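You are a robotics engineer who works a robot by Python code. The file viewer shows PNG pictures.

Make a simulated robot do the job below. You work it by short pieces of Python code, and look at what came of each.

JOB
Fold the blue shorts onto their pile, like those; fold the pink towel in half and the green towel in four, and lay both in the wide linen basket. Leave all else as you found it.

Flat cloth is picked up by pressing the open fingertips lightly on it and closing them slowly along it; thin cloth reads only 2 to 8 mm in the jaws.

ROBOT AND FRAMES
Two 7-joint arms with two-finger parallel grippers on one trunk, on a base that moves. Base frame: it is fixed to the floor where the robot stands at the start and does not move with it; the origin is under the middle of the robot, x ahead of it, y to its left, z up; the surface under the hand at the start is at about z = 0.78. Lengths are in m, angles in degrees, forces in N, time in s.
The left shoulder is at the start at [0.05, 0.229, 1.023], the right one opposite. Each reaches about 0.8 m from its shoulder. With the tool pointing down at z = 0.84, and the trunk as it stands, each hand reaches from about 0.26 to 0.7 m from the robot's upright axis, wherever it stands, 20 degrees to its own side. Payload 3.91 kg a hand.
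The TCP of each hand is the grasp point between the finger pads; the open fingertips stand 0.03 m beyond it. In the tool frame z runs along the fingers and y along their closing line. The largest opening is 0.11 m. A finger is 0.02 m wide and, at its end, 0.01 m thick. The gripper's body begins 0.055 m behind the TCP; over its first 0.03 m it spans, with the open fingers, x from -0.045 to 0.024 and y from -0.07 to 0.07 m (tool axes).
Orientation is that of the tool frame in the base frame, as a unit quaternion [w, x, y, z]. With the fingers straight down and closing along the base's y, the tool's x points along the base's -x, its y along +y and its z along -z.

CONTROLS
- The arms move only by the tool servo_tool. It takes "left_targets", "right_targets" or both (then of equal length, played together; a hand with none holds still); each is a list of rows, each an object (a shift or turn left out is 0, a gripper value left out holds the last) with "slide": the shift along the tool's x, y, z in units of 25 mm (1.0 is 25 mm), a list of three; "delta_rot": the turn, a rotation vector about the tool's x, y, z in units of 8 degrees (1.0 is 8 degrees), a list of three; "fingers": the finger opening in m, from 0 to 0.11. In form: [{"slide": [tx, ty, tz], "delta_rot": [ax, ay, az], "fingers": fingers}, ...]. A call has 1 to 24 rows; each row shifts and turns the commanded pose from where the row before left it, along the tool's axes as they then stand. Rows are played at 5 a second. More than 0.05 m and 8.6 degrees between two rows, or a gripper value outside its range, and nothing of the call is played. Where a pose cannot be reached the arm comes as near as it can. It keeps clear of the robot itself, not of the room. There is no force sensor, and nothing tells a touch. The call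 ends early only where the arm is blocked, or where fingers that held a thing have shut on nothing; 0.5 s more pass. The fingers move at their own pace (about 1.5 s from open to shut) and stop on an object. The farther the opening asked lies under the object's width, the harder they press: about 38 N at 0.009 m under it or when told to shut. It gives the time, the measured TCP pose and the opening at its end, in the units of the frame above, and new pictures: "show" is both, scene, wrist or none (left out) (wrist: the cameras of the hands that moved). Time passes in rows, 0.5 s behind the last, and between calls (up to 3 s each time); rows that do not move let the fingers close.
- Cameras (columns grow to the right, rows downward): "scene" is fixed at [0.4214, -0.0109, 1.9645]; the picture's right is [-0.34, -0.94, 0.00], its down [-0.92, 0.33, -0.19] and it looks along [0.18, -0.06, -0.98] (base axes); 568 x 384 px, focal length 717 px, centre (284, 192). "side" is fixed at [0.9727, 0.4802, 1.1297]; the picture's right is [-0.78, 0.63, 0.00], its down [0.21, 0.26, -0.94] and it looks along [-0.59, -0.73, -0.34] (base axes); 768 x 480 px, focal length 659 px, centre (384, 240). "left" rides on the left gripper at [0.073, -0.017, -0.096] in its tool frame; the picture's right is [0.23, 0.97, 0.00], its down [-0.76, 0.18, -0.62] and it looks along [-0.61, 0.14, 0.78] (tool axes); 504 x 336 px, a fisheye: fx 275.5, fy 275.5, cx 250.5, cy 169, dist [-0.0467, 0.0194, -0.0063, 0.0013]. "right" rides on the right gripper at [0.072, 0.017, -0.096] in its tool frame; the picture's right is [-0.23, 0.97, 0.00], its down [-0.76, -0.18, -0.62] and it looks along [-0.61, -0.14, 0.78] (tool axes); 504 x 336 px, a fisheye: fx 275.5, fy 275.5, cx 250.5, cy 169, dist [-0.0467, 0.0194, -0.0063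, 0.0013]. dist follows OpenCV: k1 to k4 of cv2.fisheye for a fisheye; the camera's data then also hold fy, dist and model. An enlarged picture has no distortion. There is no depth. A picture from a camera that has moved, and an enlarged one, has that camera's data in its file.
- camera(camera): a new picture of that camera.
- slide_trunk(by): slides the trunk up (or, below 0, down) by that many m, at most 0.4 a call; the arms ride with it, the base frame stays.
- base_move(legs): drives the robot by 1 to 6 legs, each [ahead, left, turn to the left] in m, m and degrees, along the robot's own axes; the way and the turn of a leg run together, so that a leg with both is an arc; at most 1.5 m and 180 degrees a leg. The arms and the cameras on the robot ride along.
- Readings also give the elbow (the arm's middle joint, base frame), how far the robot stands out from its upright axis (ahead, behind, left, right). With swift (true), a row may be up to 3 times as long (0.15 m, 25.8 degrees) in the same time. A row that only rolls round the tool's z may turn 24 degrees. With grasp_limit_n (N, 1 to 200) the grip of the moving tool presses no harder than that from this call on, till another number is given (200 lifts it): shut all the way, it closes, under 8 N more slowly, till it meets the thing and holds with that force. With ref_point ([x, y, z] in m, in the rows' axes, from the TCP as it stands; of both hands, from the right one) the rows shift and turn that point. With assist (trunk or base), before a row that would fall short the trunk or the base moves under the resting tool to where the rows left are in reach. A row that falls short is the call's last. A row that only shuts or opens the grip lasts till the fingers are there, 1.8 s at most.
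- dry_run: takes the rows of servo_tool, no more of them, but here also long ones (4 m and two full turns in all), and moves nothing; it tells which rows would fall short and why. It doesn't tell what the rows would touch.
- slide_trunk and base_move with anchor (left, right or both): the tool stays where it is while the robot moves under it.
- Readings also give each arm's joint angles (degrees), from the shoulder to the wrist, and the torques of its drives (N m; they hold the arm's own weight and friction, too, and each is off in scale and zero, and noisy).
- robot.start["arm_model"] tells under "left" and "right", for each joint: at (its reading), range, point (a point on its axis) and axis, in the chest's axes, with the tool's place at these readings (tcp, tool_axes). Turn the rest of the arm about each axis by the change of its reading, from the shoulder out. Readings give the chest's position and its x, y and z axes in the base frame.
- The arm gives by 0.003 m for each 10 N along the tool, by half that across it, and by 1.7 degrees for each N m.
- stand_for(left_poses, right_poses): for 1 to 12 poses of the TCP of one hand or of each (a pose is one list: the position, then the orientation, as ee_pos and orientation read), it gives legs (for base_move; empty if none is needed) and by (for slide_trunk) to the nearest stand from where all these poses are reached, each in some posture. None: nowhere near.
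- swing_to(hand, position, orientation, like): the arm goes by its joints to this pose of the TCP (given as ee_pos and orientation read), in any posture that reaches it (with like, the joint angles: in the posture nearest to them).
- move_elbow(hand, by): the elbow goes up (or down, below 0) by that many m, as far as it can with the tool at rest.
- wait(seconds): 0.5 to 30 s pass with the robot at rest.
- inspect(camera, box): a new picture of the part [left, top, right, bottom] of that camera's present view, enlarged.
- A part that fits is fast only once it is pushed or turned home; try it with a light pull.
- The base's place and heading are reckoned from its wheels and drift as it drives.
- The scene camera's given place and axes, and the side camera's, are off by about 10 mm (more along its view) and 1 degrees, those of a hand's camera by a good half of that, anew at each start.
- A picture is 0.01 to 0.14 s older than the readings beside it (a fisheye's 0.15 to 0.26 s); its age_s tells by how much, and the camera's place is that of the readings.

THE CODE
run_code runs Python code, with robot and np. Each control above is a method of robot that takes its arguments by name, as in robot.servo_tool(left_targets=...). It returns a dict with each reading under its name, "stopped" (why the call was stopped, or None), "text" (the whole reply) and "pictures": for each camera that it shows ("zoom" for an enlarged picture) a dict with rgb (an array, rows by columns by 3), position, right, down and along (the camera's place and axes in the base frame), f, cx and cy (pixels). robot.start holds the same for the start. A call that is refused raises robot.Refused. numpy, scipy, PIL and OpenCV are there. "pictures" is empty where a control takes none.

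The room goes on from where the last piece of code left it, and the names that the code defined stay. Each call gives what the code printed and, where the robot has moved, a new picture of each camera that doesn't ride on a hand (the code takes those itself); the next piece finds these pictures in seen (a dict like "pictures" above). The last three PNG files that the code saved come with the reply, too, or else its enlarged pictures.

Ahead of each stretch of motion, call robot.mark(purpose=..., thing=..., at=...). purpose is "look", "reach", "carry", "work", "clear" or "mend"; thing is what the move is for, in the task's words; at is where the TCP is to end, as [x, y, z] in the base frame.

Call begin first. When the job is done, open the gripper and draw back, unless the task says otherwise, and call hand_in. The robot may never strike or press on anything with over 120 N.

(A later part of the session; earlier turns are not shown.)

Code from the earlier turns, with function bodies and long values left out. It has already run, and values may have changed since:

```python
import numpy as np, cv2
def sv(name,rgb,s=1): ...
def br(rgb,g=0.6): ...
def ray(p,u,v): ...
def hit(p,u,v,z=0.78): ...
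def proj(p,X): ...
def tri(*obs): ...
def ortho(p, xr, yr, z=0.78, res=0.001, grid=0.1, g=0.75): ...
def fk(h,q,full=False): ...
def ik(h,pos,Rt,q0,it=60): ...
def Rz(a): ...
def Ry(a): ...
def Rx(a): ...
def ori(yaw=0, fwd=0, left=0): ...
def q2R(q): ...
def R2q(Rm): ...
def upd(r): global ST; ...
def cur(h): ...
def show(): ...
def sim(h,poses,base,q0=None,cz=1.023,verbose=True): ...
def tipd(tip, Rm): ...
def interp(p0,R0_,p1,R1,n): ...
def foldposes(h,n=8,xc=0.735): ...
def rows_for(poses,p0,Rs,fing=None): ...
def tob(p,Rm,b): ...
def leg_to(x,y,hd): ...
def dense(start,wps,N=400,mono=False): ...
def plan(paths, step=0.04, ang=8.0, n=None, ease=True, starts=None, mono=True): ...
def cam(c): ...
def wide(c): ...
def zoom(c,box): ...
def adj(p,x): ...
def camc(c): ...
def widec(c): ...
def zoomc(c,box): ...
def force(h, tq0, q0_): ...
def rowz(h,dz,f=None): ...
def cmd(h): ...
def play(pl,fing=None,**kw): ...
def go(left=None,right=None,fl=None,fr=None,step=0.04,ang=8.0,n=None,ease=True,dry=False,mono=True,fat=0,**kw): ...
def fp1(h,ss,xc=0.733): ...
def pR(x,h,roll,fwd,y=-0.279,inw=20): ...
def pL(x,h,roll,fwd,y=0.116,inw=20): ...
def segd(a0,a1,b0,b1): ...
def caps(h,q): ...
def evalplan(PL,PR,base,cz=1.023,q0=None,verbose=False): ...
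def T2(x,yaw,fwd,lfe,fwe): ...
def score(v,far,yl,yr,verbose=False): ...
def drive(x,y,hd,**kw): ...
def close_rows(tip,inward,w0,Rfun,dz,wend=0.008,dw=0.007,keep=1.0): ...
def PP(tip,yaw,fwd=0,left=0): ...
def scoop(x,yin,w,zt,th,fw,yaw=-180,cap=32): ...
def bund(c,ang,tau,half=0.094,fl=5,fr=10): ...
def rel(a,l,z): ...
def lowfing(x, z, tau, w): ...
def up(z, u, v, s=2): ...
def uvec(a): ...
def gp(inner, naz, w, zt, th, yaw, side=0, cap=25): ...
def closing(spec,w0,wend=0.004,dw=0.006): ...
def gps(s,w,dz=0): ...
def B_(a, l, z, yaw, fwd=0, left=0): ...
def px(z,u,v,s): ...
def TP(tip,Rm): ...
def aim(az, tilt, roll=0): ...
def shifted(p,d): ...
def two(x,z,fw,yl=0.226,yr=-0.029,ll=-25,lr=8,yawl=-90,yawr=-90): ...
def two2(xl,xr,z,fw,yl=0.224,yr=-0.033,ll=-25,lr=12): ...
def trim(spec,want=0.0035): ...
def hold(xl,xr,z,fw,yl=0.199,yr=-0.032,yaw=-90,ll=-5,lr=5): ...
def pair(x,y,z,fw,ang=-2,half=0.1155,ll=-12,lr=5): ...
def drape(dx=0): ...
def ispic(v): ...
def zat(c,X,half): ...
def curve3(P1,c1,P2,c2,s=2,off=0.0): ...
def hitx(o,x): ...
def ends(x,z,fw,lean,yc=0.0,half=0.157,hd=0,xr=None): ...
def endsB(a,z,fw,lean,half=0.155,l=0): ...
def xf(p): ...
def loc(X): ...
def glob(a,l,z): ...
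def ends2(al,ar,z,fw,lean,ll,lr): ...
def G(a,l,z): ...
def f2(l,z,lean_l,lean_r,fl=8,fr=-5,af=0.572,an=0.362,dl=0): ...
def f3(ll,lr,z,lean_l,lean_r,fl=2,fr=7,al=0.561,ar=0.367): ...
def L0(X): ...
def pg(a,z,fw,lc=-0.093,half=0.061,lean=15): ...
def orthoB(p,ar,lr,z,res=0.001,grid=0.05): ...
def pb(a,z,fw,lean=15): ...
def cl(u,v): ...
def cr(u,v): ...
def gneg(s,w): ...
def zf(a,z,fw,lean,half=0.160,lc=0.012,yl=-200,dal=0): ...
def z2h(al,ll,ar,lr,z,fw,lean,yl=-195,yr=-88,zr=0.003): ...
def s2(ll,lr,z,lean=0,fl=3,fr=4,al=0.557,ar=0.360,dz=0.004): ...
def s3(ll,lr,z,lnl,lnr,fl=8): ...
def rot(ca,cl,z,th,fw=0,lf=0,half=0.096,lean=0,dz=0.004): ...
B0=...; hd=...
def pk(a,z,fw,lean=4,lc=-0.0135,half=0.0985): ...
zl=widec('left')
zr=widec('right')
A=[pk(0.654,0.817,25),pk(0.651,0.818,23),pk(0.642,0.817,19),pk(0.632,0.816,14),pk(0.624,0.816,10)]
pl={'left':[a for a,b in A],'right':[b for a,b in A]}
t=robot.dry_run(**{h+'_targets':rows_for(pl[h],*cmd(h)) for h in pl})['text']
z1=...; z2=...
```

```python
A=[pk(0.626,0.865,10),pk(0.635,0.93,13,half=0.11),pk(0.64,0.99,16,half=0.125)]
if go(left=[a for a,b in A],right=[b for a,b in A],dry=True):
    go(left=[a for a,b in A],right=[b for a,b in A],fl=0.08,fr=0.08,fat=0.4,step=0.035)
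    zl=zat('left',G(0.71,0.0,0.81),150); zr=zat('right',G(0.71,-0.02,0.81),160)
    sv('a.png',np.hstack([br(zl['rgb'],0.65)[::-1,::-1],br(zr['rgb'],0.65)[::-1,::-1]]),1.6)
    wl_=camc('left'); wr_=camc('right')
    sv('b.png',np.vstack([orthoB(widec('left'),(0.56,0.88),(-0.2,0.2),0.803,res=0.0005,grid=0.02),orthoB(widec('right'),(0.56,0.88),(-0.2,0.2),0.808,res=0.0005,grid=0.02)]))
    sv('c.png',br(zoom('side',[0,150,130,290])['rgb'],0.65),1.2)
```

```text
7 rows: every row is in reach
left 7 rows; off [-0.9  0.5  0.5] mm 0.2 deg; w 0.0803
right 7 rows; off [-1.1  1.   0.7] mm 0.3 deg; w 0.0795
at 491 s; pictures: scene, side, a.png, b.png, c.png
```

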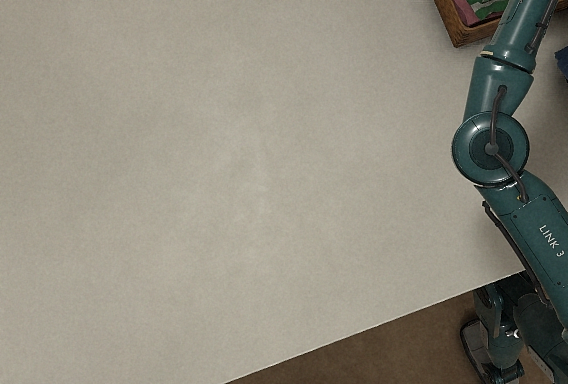

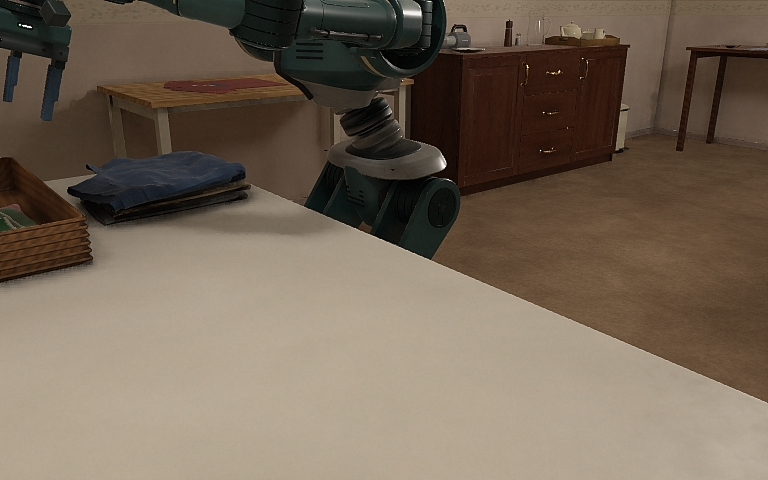

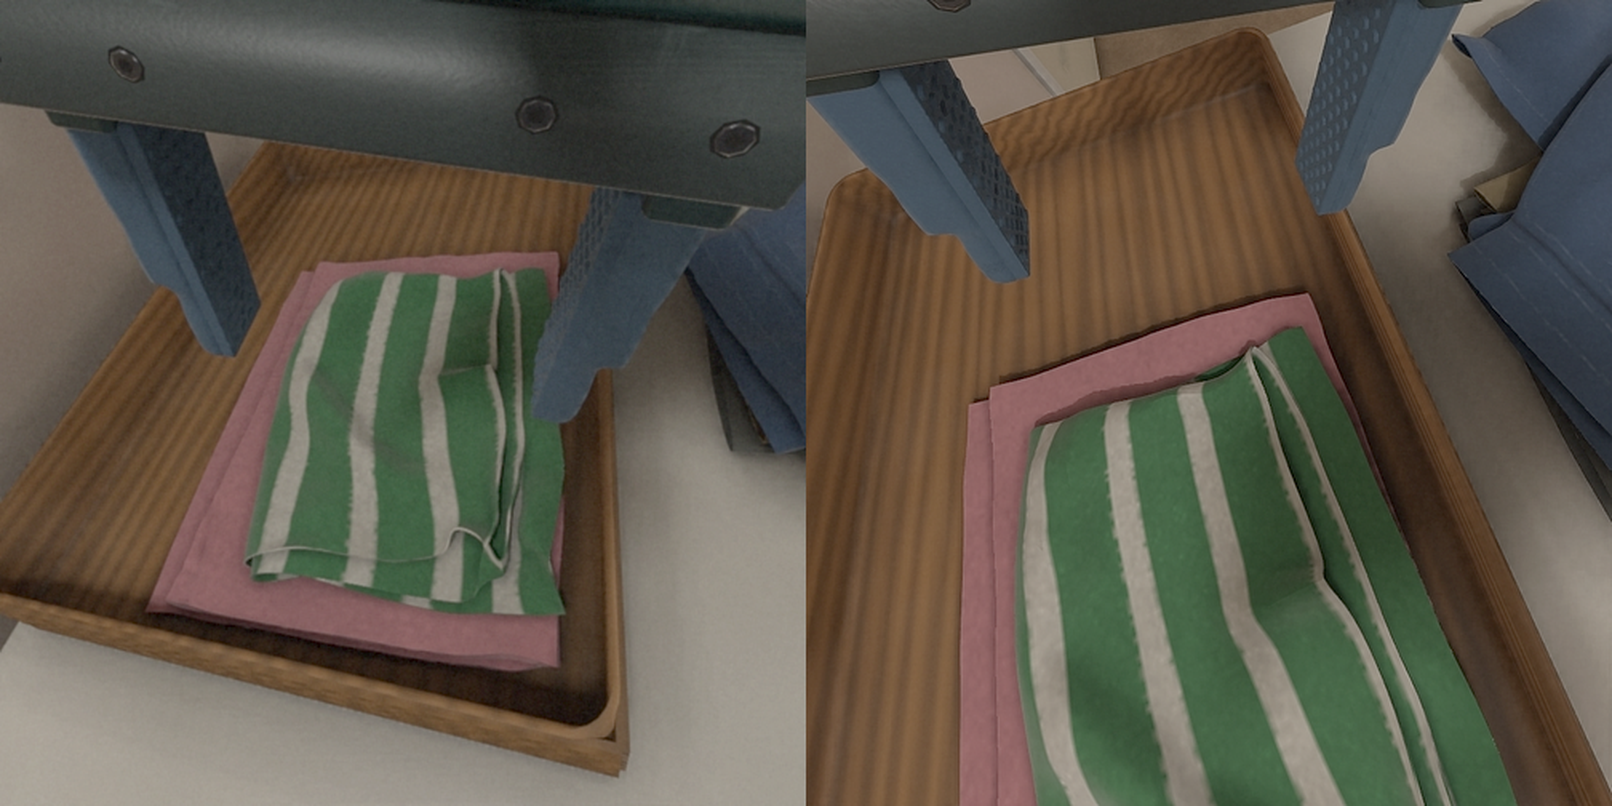

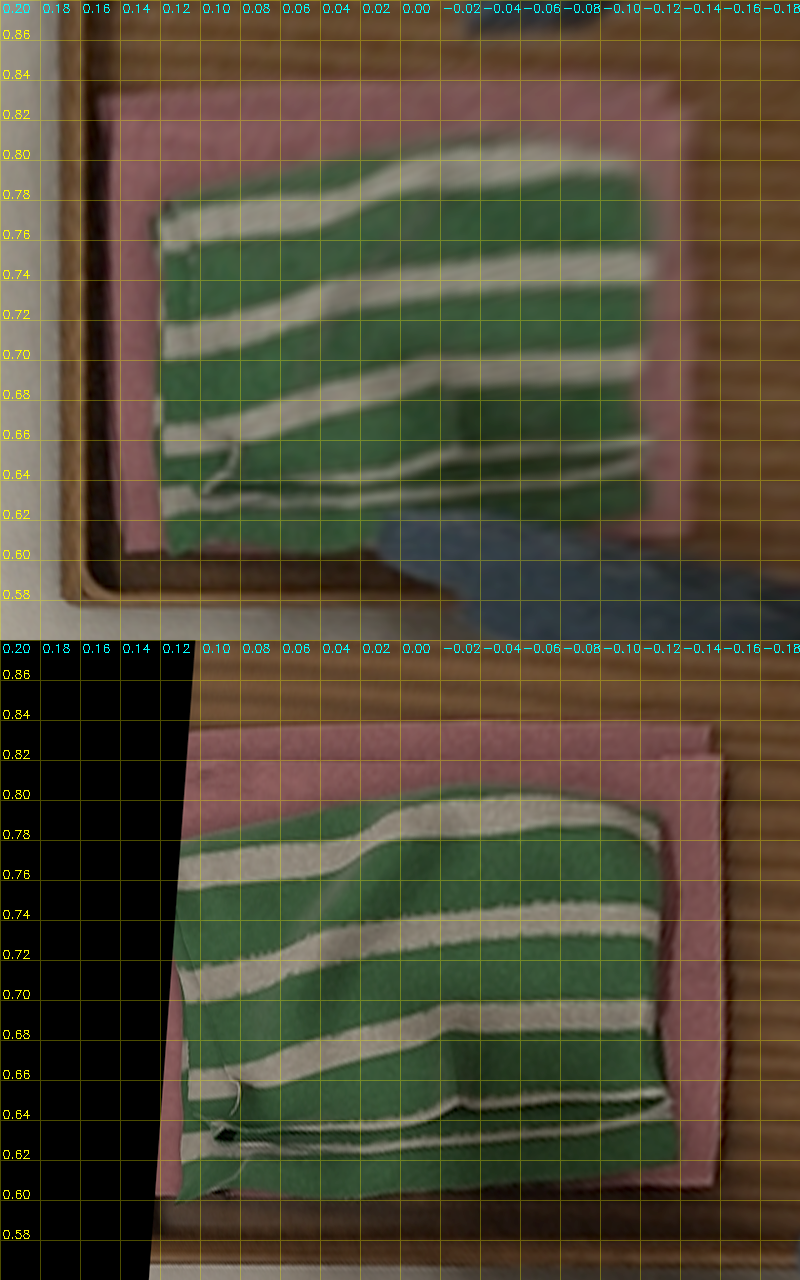

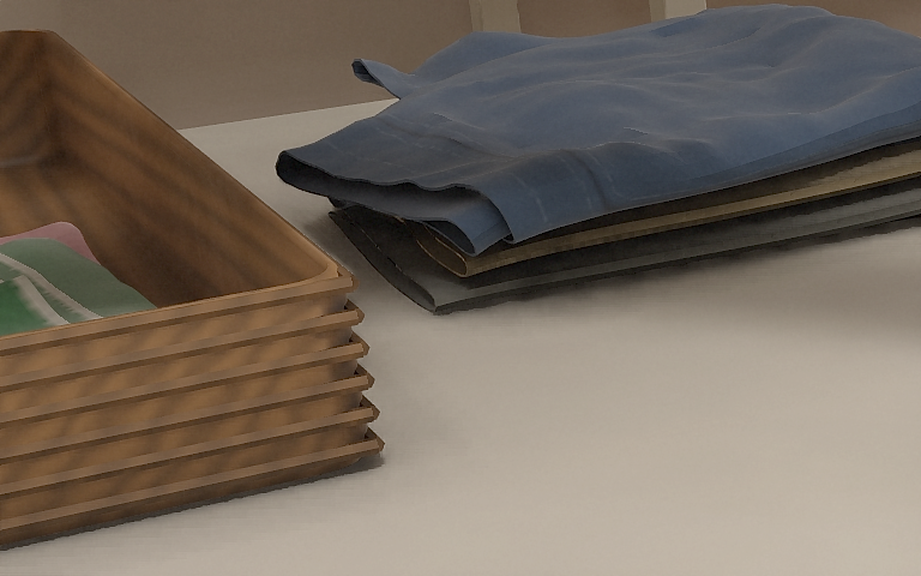

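```python
wl_=widec('left'); wr_=widec('right')
zl=zat('left',G(0.71,-0.01,0.81),95); zr=zat('right',G(0.72,-0.04,0.81),130)
ar=(0.58,0.86); lr=(-0.18,0.14)
def gray(p,z,dl=0,da=0):
    im=orthoB(p,(ar[0]+da,ar[1]+da),(lr[0]+dl,lr[1]+dl),z,res=0.001,grid=0).astype(np.float32); return im
sv('a.png',np.hstack([br(zl['rgb'],0.65)[::-1,::-1],br(zr['rgb'],0.65)[::-1,::-1]]),1.9)
print(L0(zl['position']),L0(zr['position']))
```

```text
[0.5844 0.1972 1.0995] [ 0.6136 -0.0758  1.1207]
at 491 s; pictures: a.png
```

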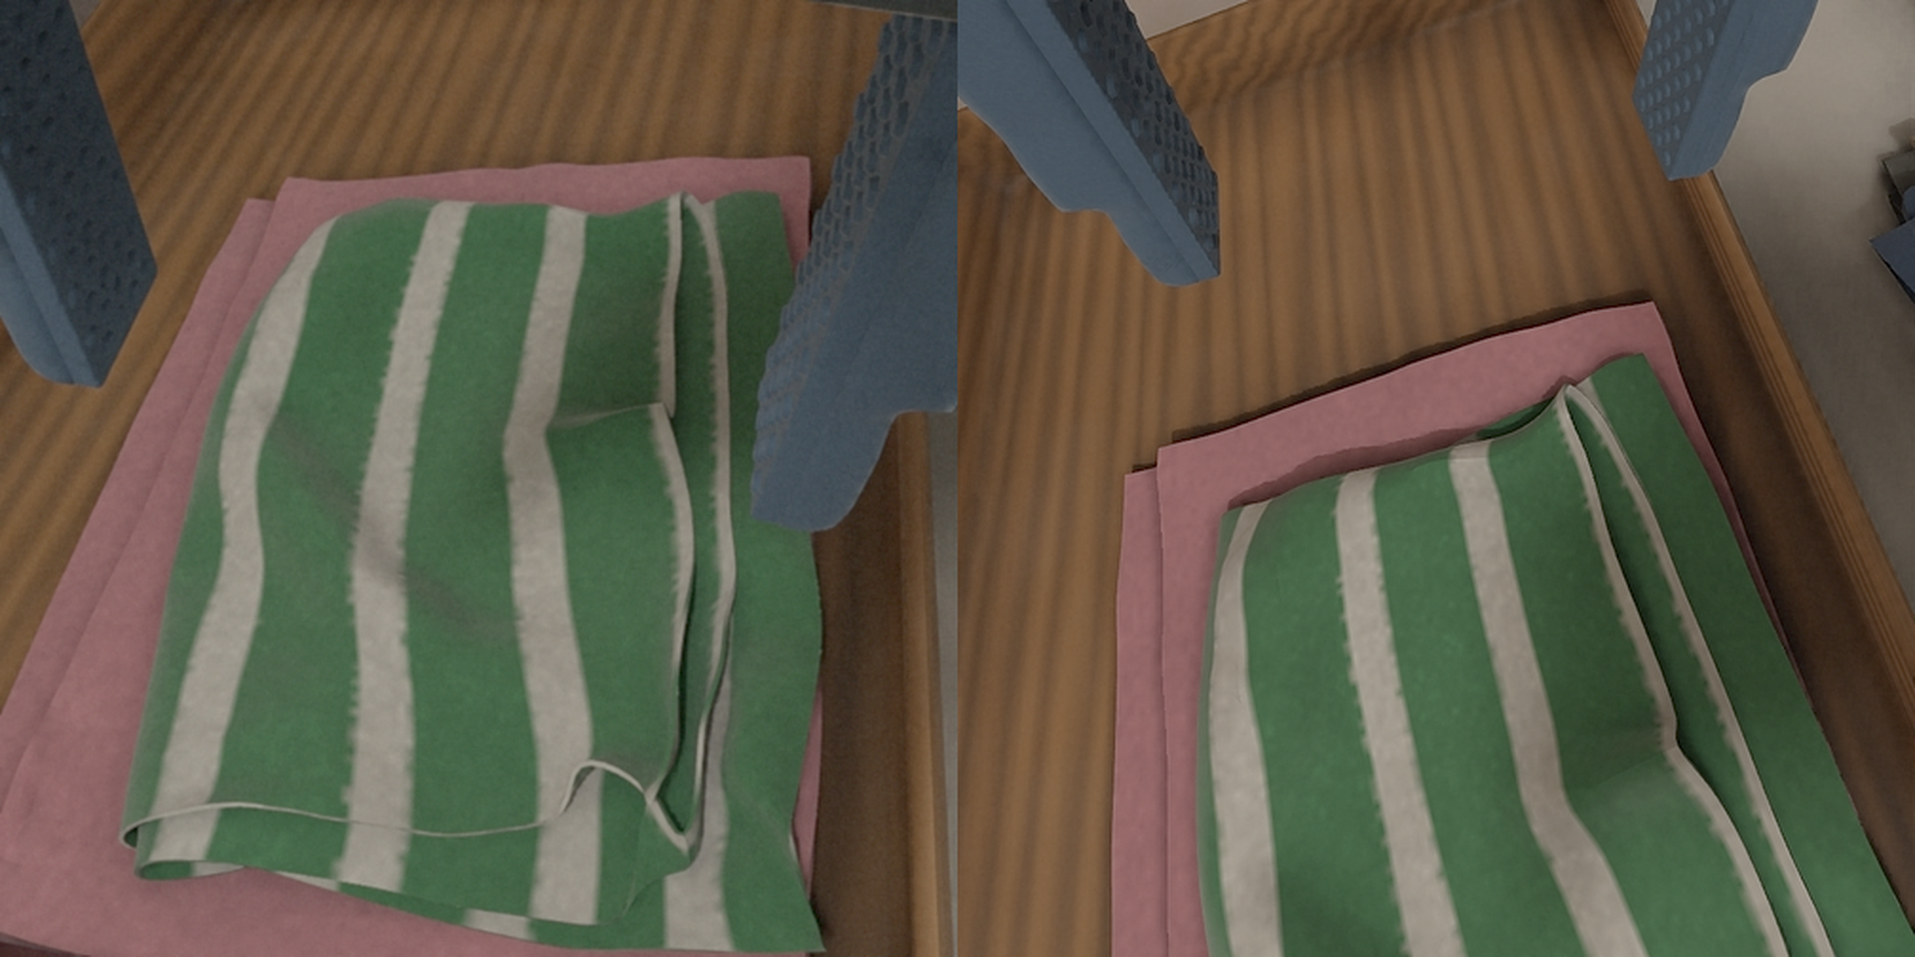

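```python
F={'hem kink':((660,405),(716,748)),'top near-right':((683,192),(612,385)),'low near-right':((778,194),(685,354)),'pink near-right':((808,157),(694,303)),'pink far-right':((287,178),(200,448)),'stripe kink':((547,430),(607,790))}
for k_,(a,b) in F.items():
    X,r=tri(up(zl,*a,1.9),up(zr,*b,1.9)); print(k_,L0(X),r)
# height profile of the stripes: the same hand camera, low (just after letting go) and high (now)
def prof(p,z,l): 
    a=np.arange(0.60,0.85,0.0005); uv=proj(p,np.array([G(x,l,z) for x in a])).astype(np.float32)
    v=cv2.remap(p['rgb'],uv[None,:,0],uv[None,:,1],cv2.INTER_LINEAR)[0].astype(float); w=(v[:,0]/(v[:,1]+1)>0.9)&(v[:,0]/(v[:,1]+1)<1.2)&(v[:,1]>70)
    e=np.flatnonzero(np.diff(w.astype(int))); seg=[(a[i],a[j]) for i,j in zip(e[:-1],e[1:]) if w[i+1] and j-i>14]
    return [round((x+y)/2,4) for x,y in seg]
for l in(-0.11,-0.07,-0.04):
    for z in(0.805,0.815,0.825,0.835): print(l,z,prof(z2,z,l),prof(zr,z,l))
```

```text
hem kink [ 0.6515 -0.0263  0.8057] [0.0023 0.0023]
top near-right [ 0.6551 -0.1362  0.7939] [0.0046 0.0046]
low near-right [ 0.6224 -0.1405  0.7874] [0.0032 0.0032]
pink near-right [ 0.6119 -0.1577  0.7901] [0.0032 0.0032]
pink far-right [ 0.8412 -0.1653  0.7837] [0.0015 0.0015]
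stripe kink [ 0.6892 -0.022   0.7966] [0.0018 0.0018]
-0.11 0.805 [np.float64(0.6957), np.float64(0.7517)] [np.float64(0.6932), np.float64(0.7417), np.float64(0.7922)]
-0.11 0.815 [np.float64(0.691), np.float64(0.7427)] [np.float64(0.691), np.float64(0.7375), np.float64(0.786)]
-0.11 0.825 [np.float64(0.6862), np.float64(0.733)] [np.float64(0.6885), np.float64(0.7335), np.float64(0.7795)]
-0.11 0.835 [np.float64(0.6792), np.float64(0.7225)] [np.float64(0.686), np.float64(0.7292), np.float64(0.7735)]
-0.07 0.805 [np.float64(0.6935), np.float64(0.7445)] [np.float64(0.6927), np.float64(0.7415), np.float64(0.7967)]
-0.07 0.815 [np.float64(0.6877), np.float64(0.735)] [np.float64(0.6905), np.float64(0.7377), np.float64(0.791)]
-0.07 0.825 [np.float64(0.682), np.float64(0.7257)] [np.float64(0.6877), np.float64(0.7335), np.float64(0.7852)]
-0.07 0.835 [np.float64(0.6762), np.float64(0.7167)] [np.float64(0.6855), np.float64(0.7295), np.float64(0.7792)]
-0.04 0.805 [np.float64(0.6925), np.float64(0.739)] [np.float64(0.6915), np.float64(0.7387), np.float64(0.7935)]
-0.04 0.815 [np.float64(0.6867), np.float64(0.73)] [np.float64(0.6892), np.float64(0.7345), np.float64(0.7877)]
-0.04 0.825 [np.float64(0.681), np.float64(0.721)] [np.float64(0.6867), np.float64(0.7307), np.float64(0.7817)]
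-0.04 0.835 [np.float64(0.6755), np.float64(0.712)] [np.float64(0.6842), np.float64(0.7267), np.float64(0.7757)]
at 491 s; pictures: none, as the robot has not moved
```

```python
def sm(al,ar,zl,zr,ll=0.108,lr=-0.117,fw=14): return TP(G(al,ll,zl),Rz(hd)@ori(-90,fw,0)),TP(G(ar,lr,zr),Rz(hd)@ori(-90,fw,0))
A=[sm(0.675,0.68,0.90,0.905),sm(0.692,0.697,0.825,0.83)]
print(evalplan([a for a,b in A]+[sm(0.692,0.697,0.79,0.795)[0]],[b for a,b in A]+[sm(0.692,0.697,0.79,0.795)[1]],B0,cz=1.10))
if go(left=[a for a,b in A]+[sm(0.692,0.697,0.79,0.795)[0]],right=[b for a,b in A]+[sm(0.692,0.697,0.79,0.795)[1]],dry=True):
    robot.mark(purpose='work',thing='green towel',at=list(map(float,sm(0.668,0.67,0.792,0.796)[0][0])))
    go(left=[a for a,b in A],right=[b for a,b in A],fl=0.0,fr=0.0,step=0.03)
    z1=zat('left',G(0.68,0.105,0.795),110); z2=zat('right',G(0.68,-0.115,0.80),110)
    sv('a.png',np.hstack([br(z1['rgb'],0.6)[::-1,::-1],br(z2['rgb'],0.6)[::-1,::-1]]),1.5)
    sv('b.png',np.hstack([orthoB(z1,(0.58,0.78),(0.04,0.17),0.792,res=0.0003,grid=0.02),orthoB(z2,(0.58,0.78),(-0.18,-0.05),0.797,res=0.0003,grid=0.02)]))
```

```text
(np.float64(0.0), np.float64(0.067), np.float64(0.208), 8)
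7 rows: every row is in reach
left 8 rows; off [-0.5  0.4 -0. ] mm 0.2 deg; w 0.0
right 8 rows; off [-0.8  1.  -0. ] mm 0.4 deg; w 0.0
at 493 s; pictures: scene, side, a.png, b.png
```

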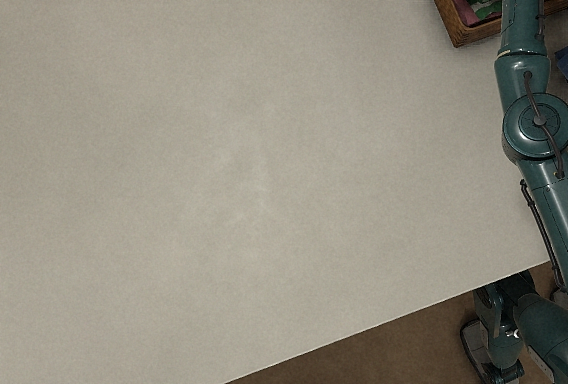

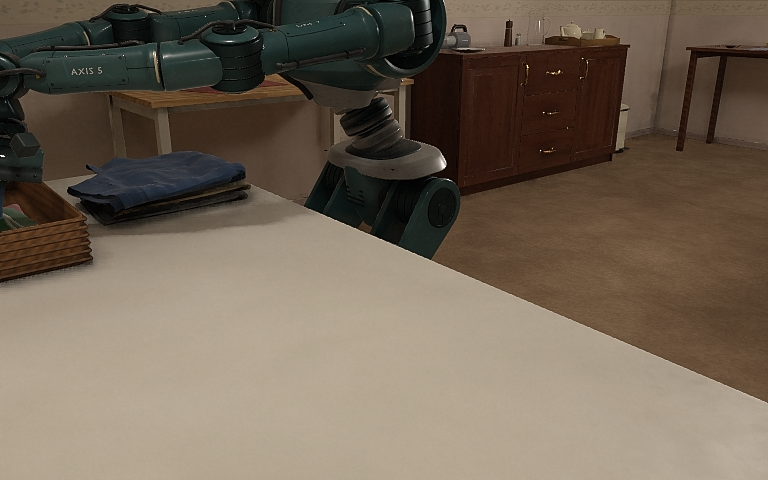

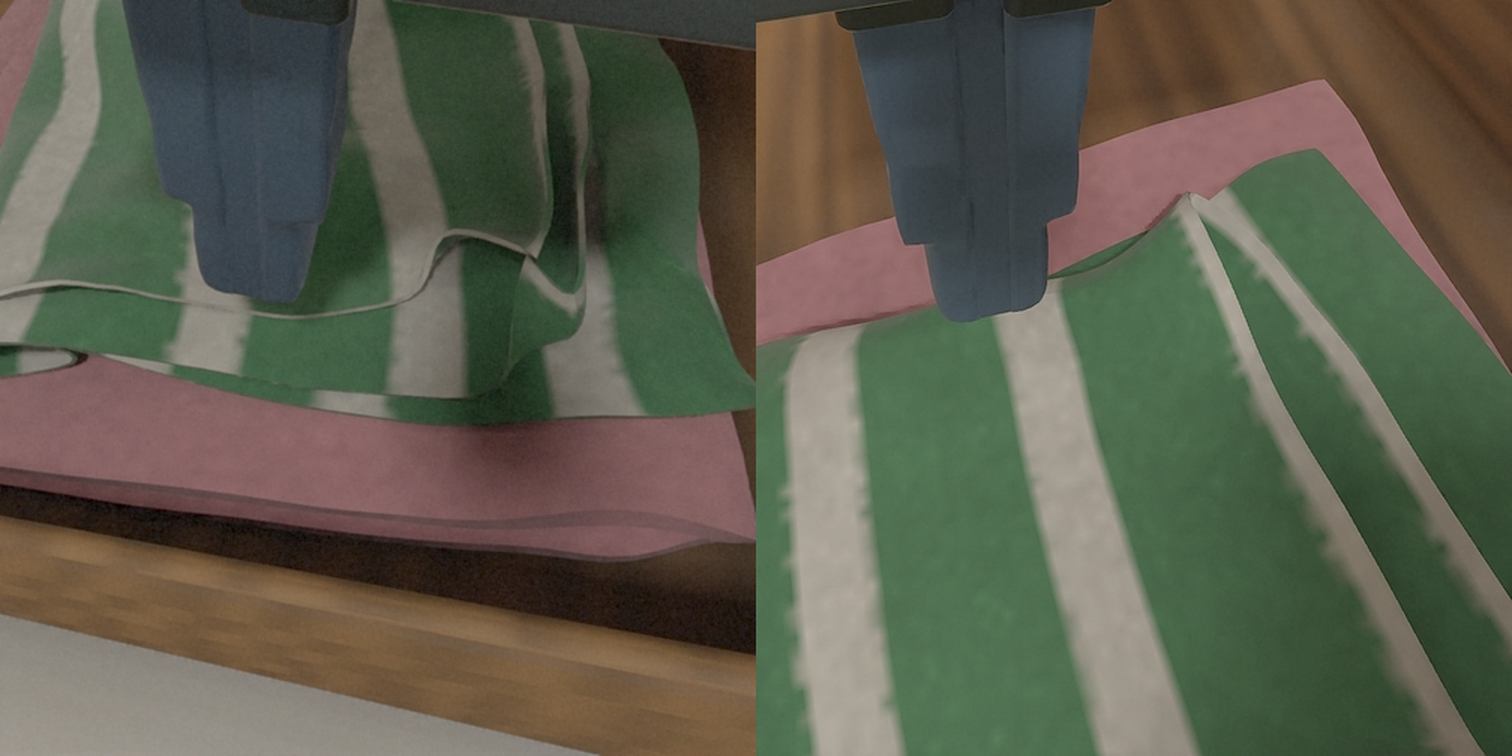

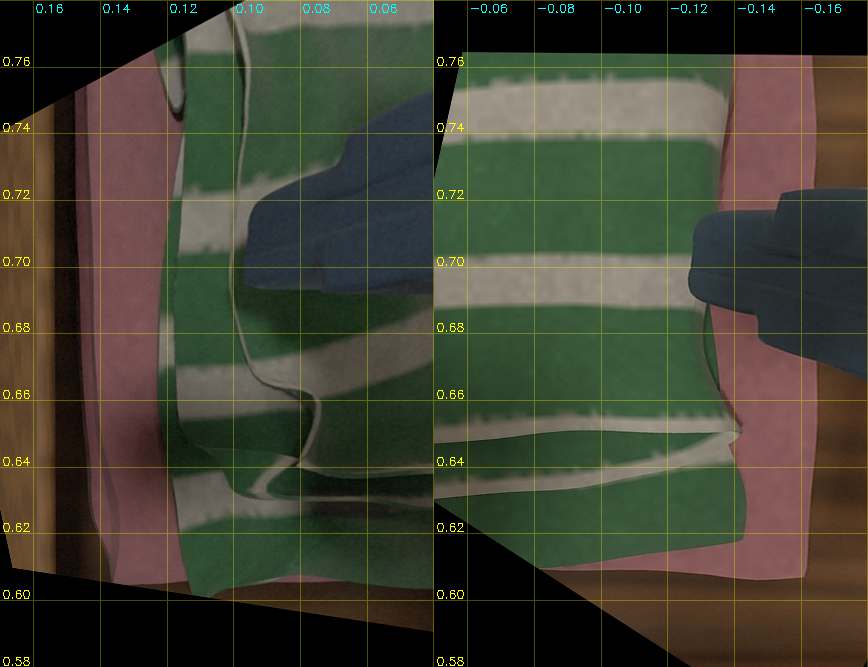

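```python
def sm(al,ar,zl,zr,ll=0.107,lr=-0.112,fw=14): return TP(G(al,ll,zl),Rz(hd)@ori(-90,fw,-4)),TP(G(ar,lr,zr),Rz(hd)@ori(-90,fw,0))
A=[sm(0.690,0.697,0.7915,0.7955)]
go(left=[a for a,b in A],right=[b for a,b in A],step=0.015)
z1=zat('left',G(0.675,0.105,0.795),120); z2=zat('right',G(0.675,-0.115,0.80),120)
sv('a.png',np.hstack([br(z1['rgb'],0.6)[::-1,::-1],br(z2['rgb'],0.6)[::-1,::-1]]),1.5)
```

```text
left 4 rows; off [-0.1  0.4  3.7] mm 0.3 deg; w 0.0
right 4 rows; off [-0.8 -0.2  5.1] mm 0.4 deg; w 0.0
at 494 s; pictures: scene, side, a.png
```

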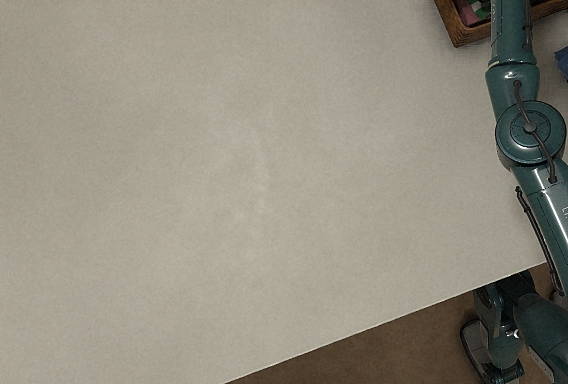

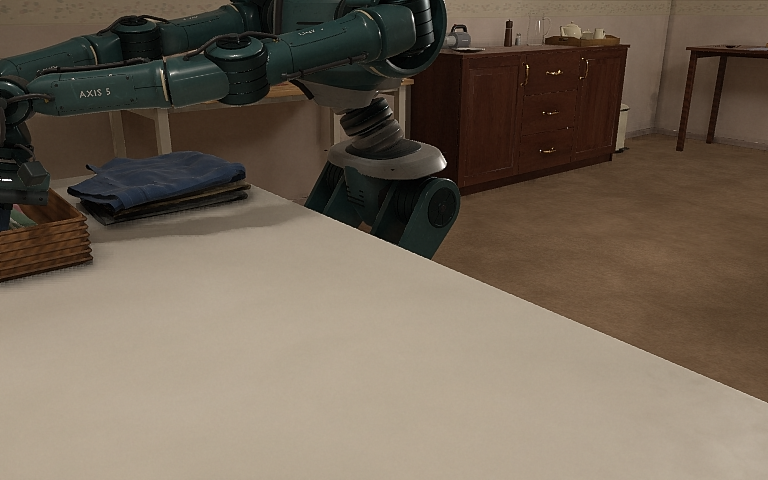

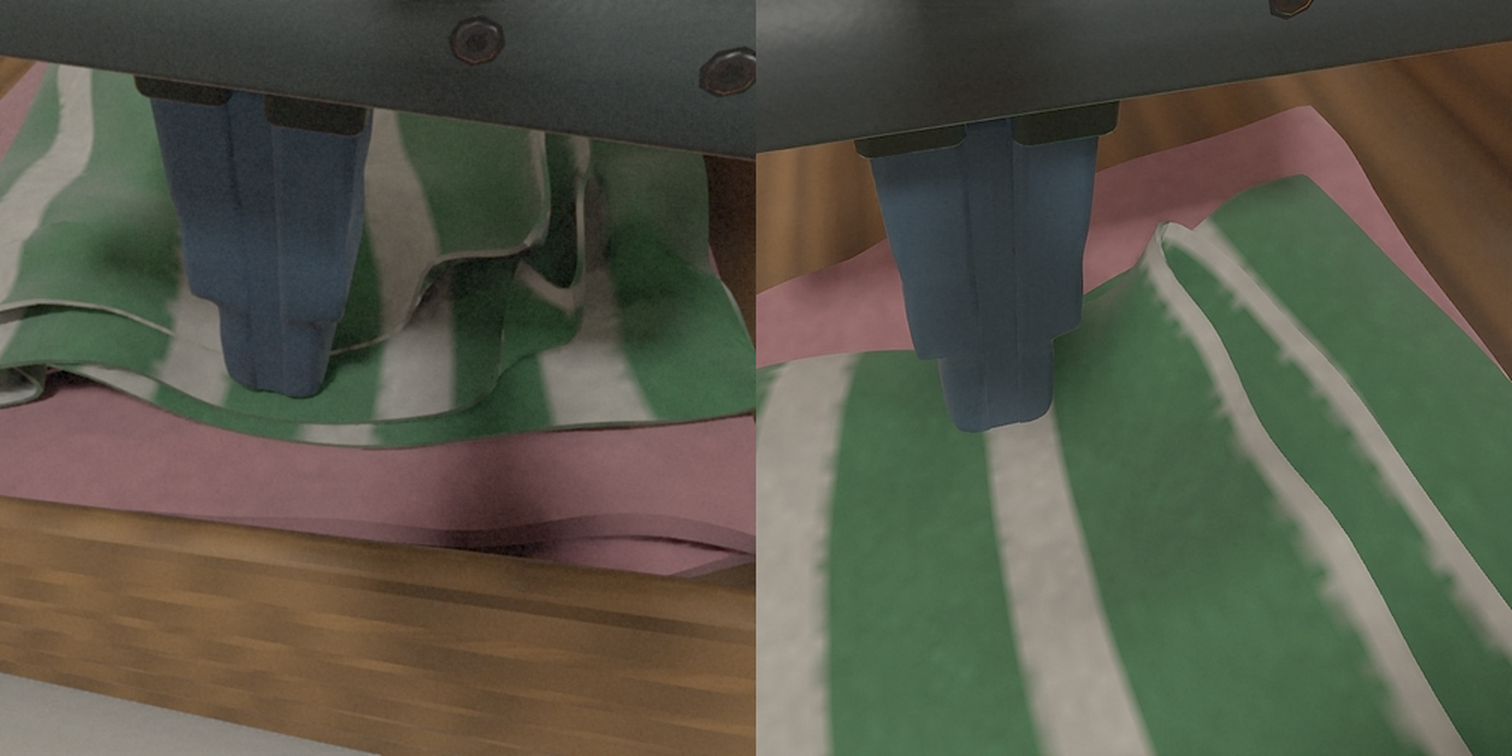

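```python
before=(orthoB(z1,(0.58,0.78),(0.04,0.17),0.793,res=0.0003,grid=0.02),orthoB(z2,(0.58,0.78),(-0.18,-0.05),0.798,res=0.0003,grid=0.02))
A=[sm(0.690,0.697,0.7953,0.8006),sm(0.685,0.692,0.7953,0.8006),sm(0.679,0.686,0.7953,0.8006)]
play({'left':[a for a,b in A],'right':[b for a,b in A]})
z1=zat('left',G(0.675,0.105,0.795),120); z2=zat('right',G(0.675,-0.115,0.80),120)
sv('a.png',np.hstack([br(z1['rgb'],0.6)[::-1,::-1],br(z2['rgb'],0.6)[::-1,::-1]]),1.5)
now=(orthoB(z1,(0.58,0.78),(0.04,0.17),0.793,res=0.0003,grid=0.02),orthoB(z2,(0.58,0.78),(-0.18,-0.05),0.798,res=0.0003,grid=0.02))
sv('b.png',np.hstack([before[0],now[0],before[1],now[1]]))
```

```text
left 3 rows; off [0.1 0.2 1.4] mm 0.2 deg; w 0.0
right 3 rows; off [-0.2  0.9  1.3] mm 0.5 deg; w 0.0
at 495 s; pictures: scene, side, a.png, b.png
```

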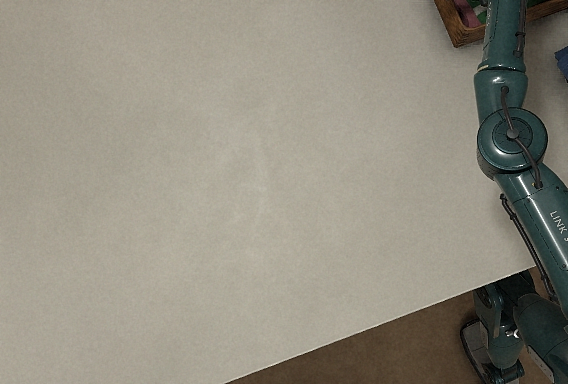

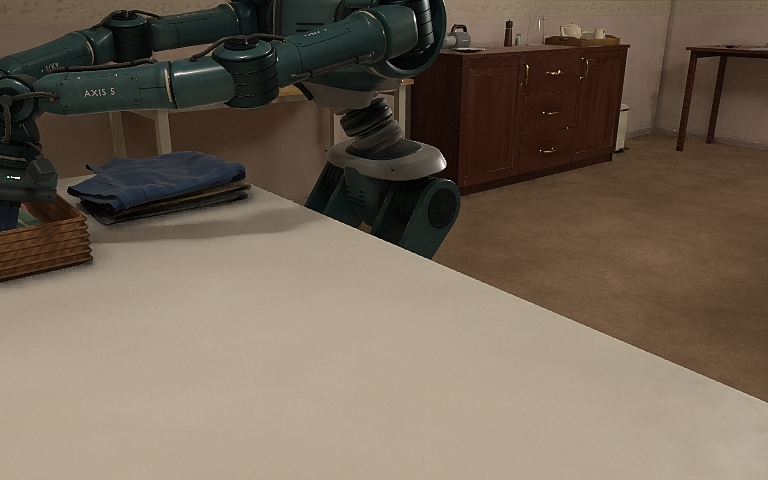

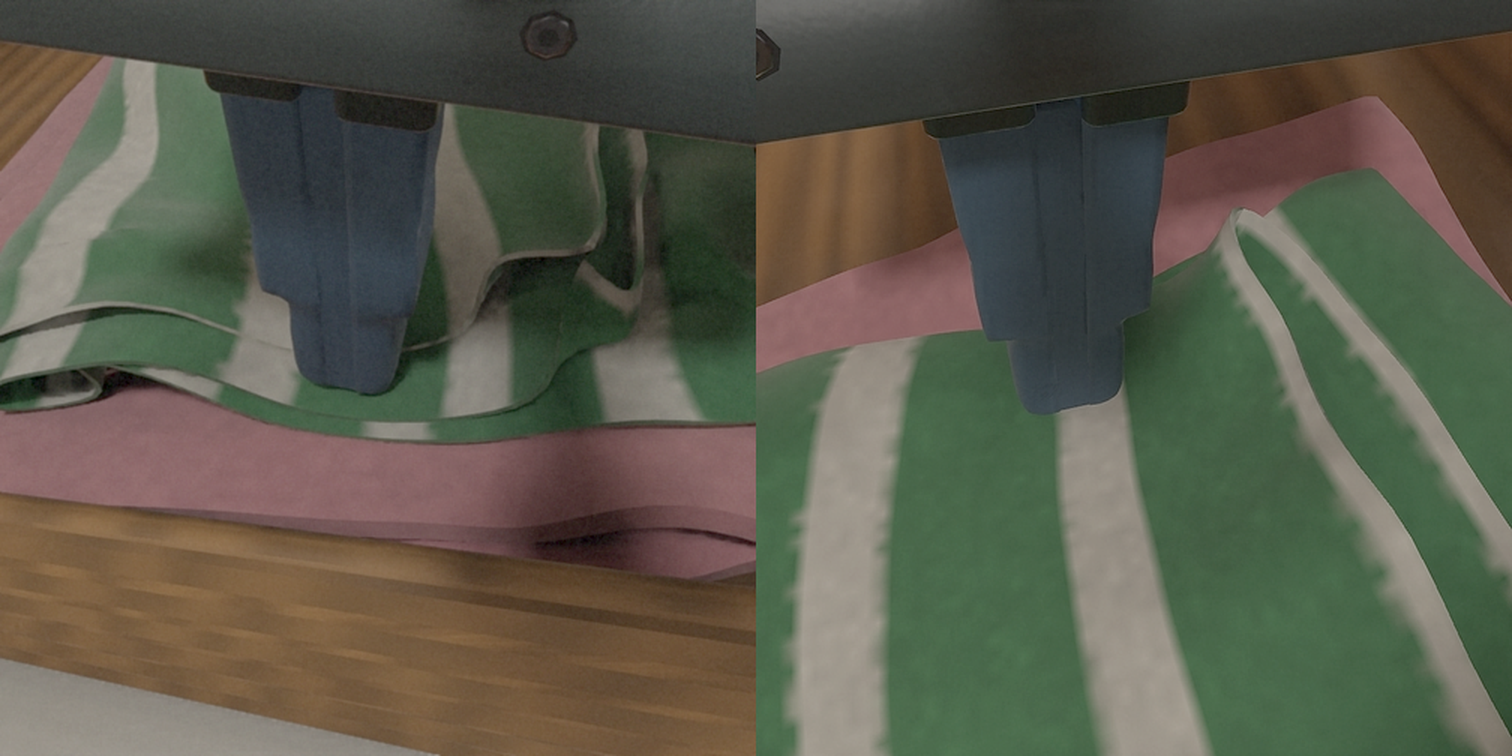

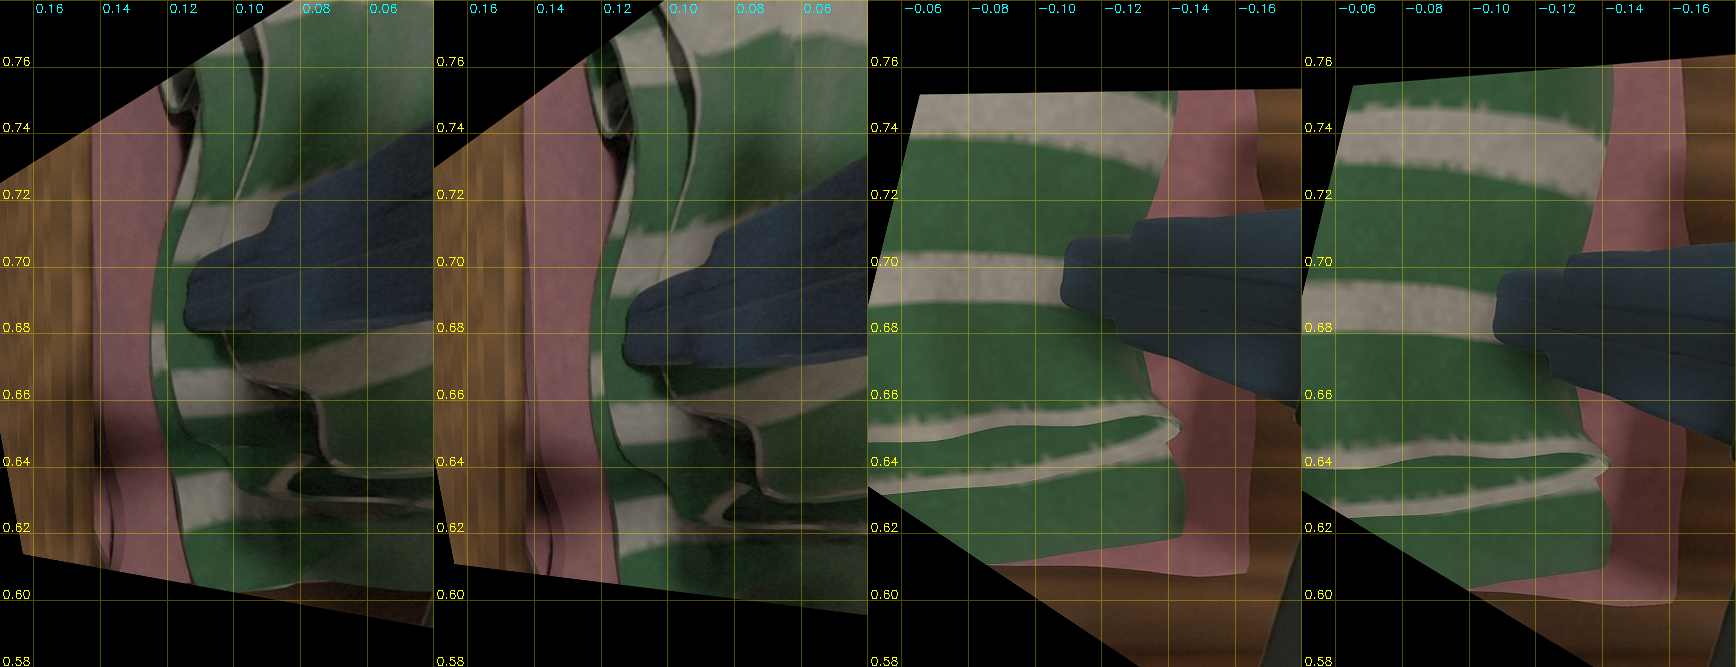

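```python
A=[sm(0.679,0.686,0.7998,0.8050),sm(0.668,0.675,0.7998,0.8050,ll=0.103),sm(0.655,0.662,0.7998,0.8050,ll=0.098,lr=-0.115),sm(0.643,0.650,0.7998,0.8050,ll=0.095,lr=-0.117),sm(0.634,0.640,0.7998,0.8050,ll=0.094,lr=-0.118)]
play({'left':[a for a,b in A],'right':[b for a,b in A]})
z1=zat('left',G(0.65,0.10,0.795),120); z2=zat('right',G(0.65,-0.115,0.80),120)
sv('a.png',np.hstack([br(z1['rgb'],0.6)[::-1,::-1],br(z2['rgb'],0.6)[::-1,::-1]]),1.5)
now2=(orthoB(z1,(0.58,0.78),(0.04,0.17),0.793,res=0.0003,grid=0.02),orthoB(z2,(0.58,0.78),(-0.18,-0.05),0.798,res=0.0003,grid=0.02))
sv('b.png',np.hstack([now[0],now2[0],now[1],now2[1]]))
```

```text
left 5 rows; off [-1.2  0.9  0.4] mm 0.2 deg; w 0.0
right 5 rows; off [-0.5  0.8  0.7] mm 0.4 deg; w 0.0
at 497 s; pictures: scene, side, a.png, b.png
```

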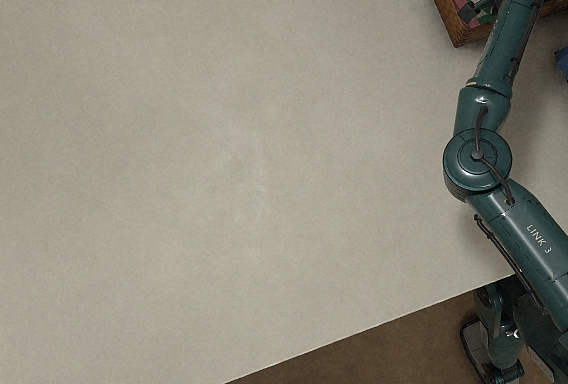

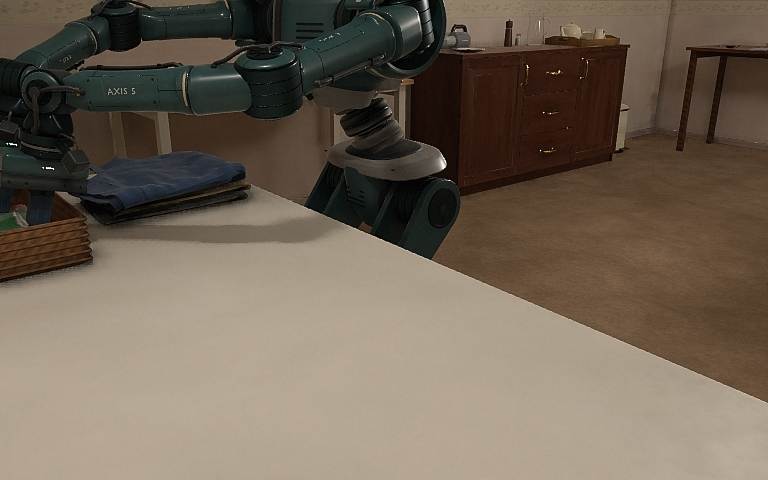

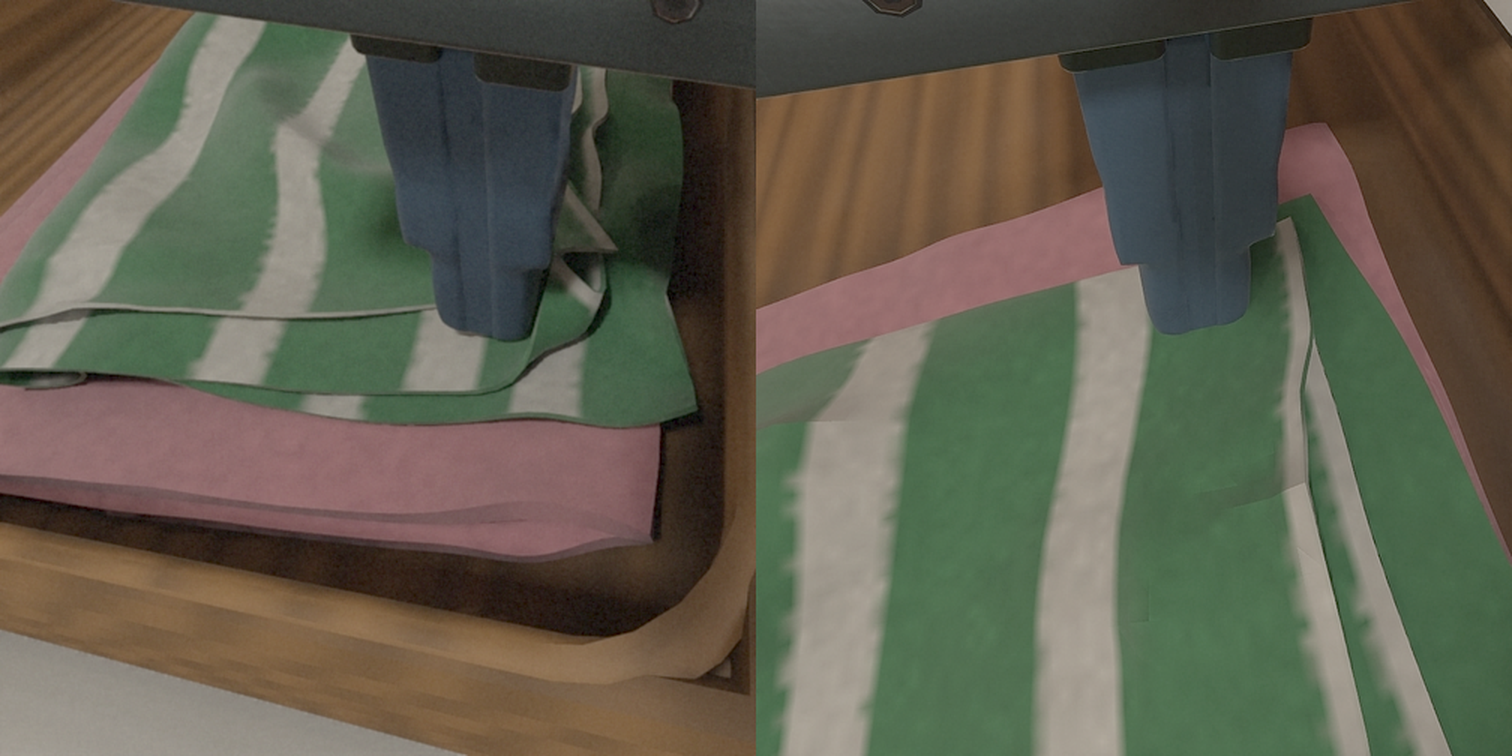

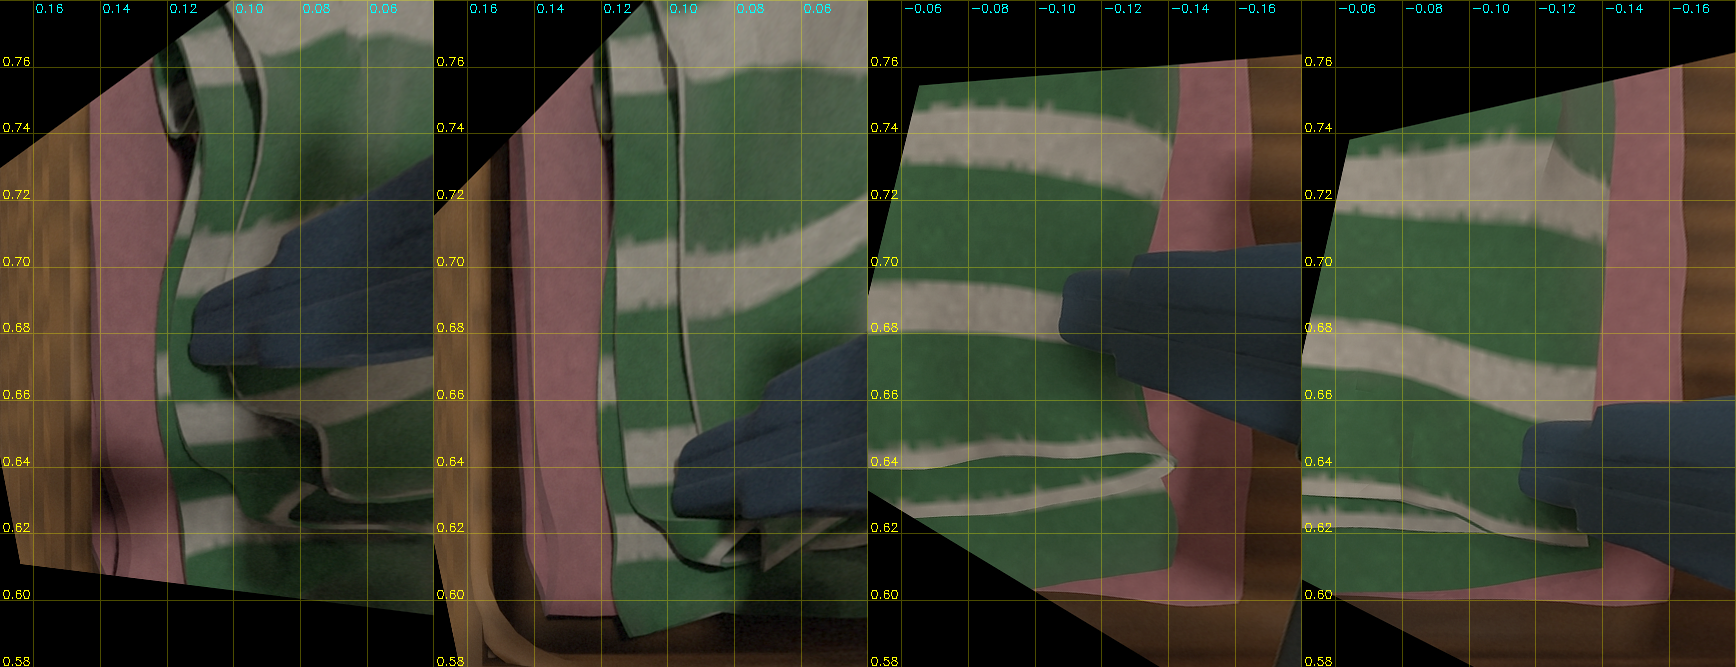

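```python
A=[sm(0.635,0.641,0.84,0.845,ll=0.094,lr=-0.118),pk(0.635,0.92,15,half=0.113),pk(0.60,1.02,20,half=0.14)]
if go(left=[a for a,b in A],right=[b for a,b in A],dry=True):
    robot.mark(purpose='clear',thing='green towel',at=list(map(float,A[-1][0][0])))
    go(left=[a for a,b in A],right=[b for a,b in A],fl=0.11,fr=0.11,fat=0.4,step=0.035)
    zl=zat('left',G(0.70,0.0,0.80),120); zr=zat('right',G(0.70,-0.02,0.80),150)
    sv('a.png',np.hstack([br(zl['rgb'],0.65)[::-1,::-1],br(zr['rgb'],0.65)[::-1,::-1]]),1.7)
    sv('b.png',np.vstack([orthoB(zl,(0.56,0.88),(-0.2,0.2),0.798,res=0.0005,grid=0.02),orthoB(zr,(0.56,0.88),(-0.2,0.2),0.803,res=0.0005,grid=0.02)]))
    sv('c.png',np.vstack([br(camc('left')['rgb'],0.7)[::-1,::-1],br(camc('right')['rgb'],0.7)[::-1,::-1]]),1.7); show()
```

```text
8 rows: every row is in reach
left 9 rows; off [-0.5  0.8  0.3] mm 0.4 deg; w 0.1098
right 9 rows; off [-0.4  0.7  0.7] mm 0.2 deg; w 0.11
left [ 0.7089 -0.5362  1.0484] z [ 0.33 -0.1  -0.94] x [ 0.08  0.99 -0.07] w 0.1098 q [93.7, 26.8, -72.0, 78.2, 76.5, -94.0, -41.2] tq [13.8, -0.54, 4.98, 0.22, -0.14, 0.09, 0.09]
right [ 0.6897 -0.8197  1.0528] z [ 0.35  0.04 -0.94] x [0.05 1.   0.07] w 0.11 q [111.4, 31.6, -99.3, 79.5, -84.7, 79.0, -42.1] tq [15.92, -1.84, 7.39, -2.55, -0.15, -0.22, 0.0]
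base [0.1116, -0.6247, -3.7] chest [0.1131, -0.6255, 1.0996] out [0.66, 0.3, 0.42, 0.44] t 498.9 stopped None
at 499 s; pictures: scene, side, a.png, b.png, c.png
```

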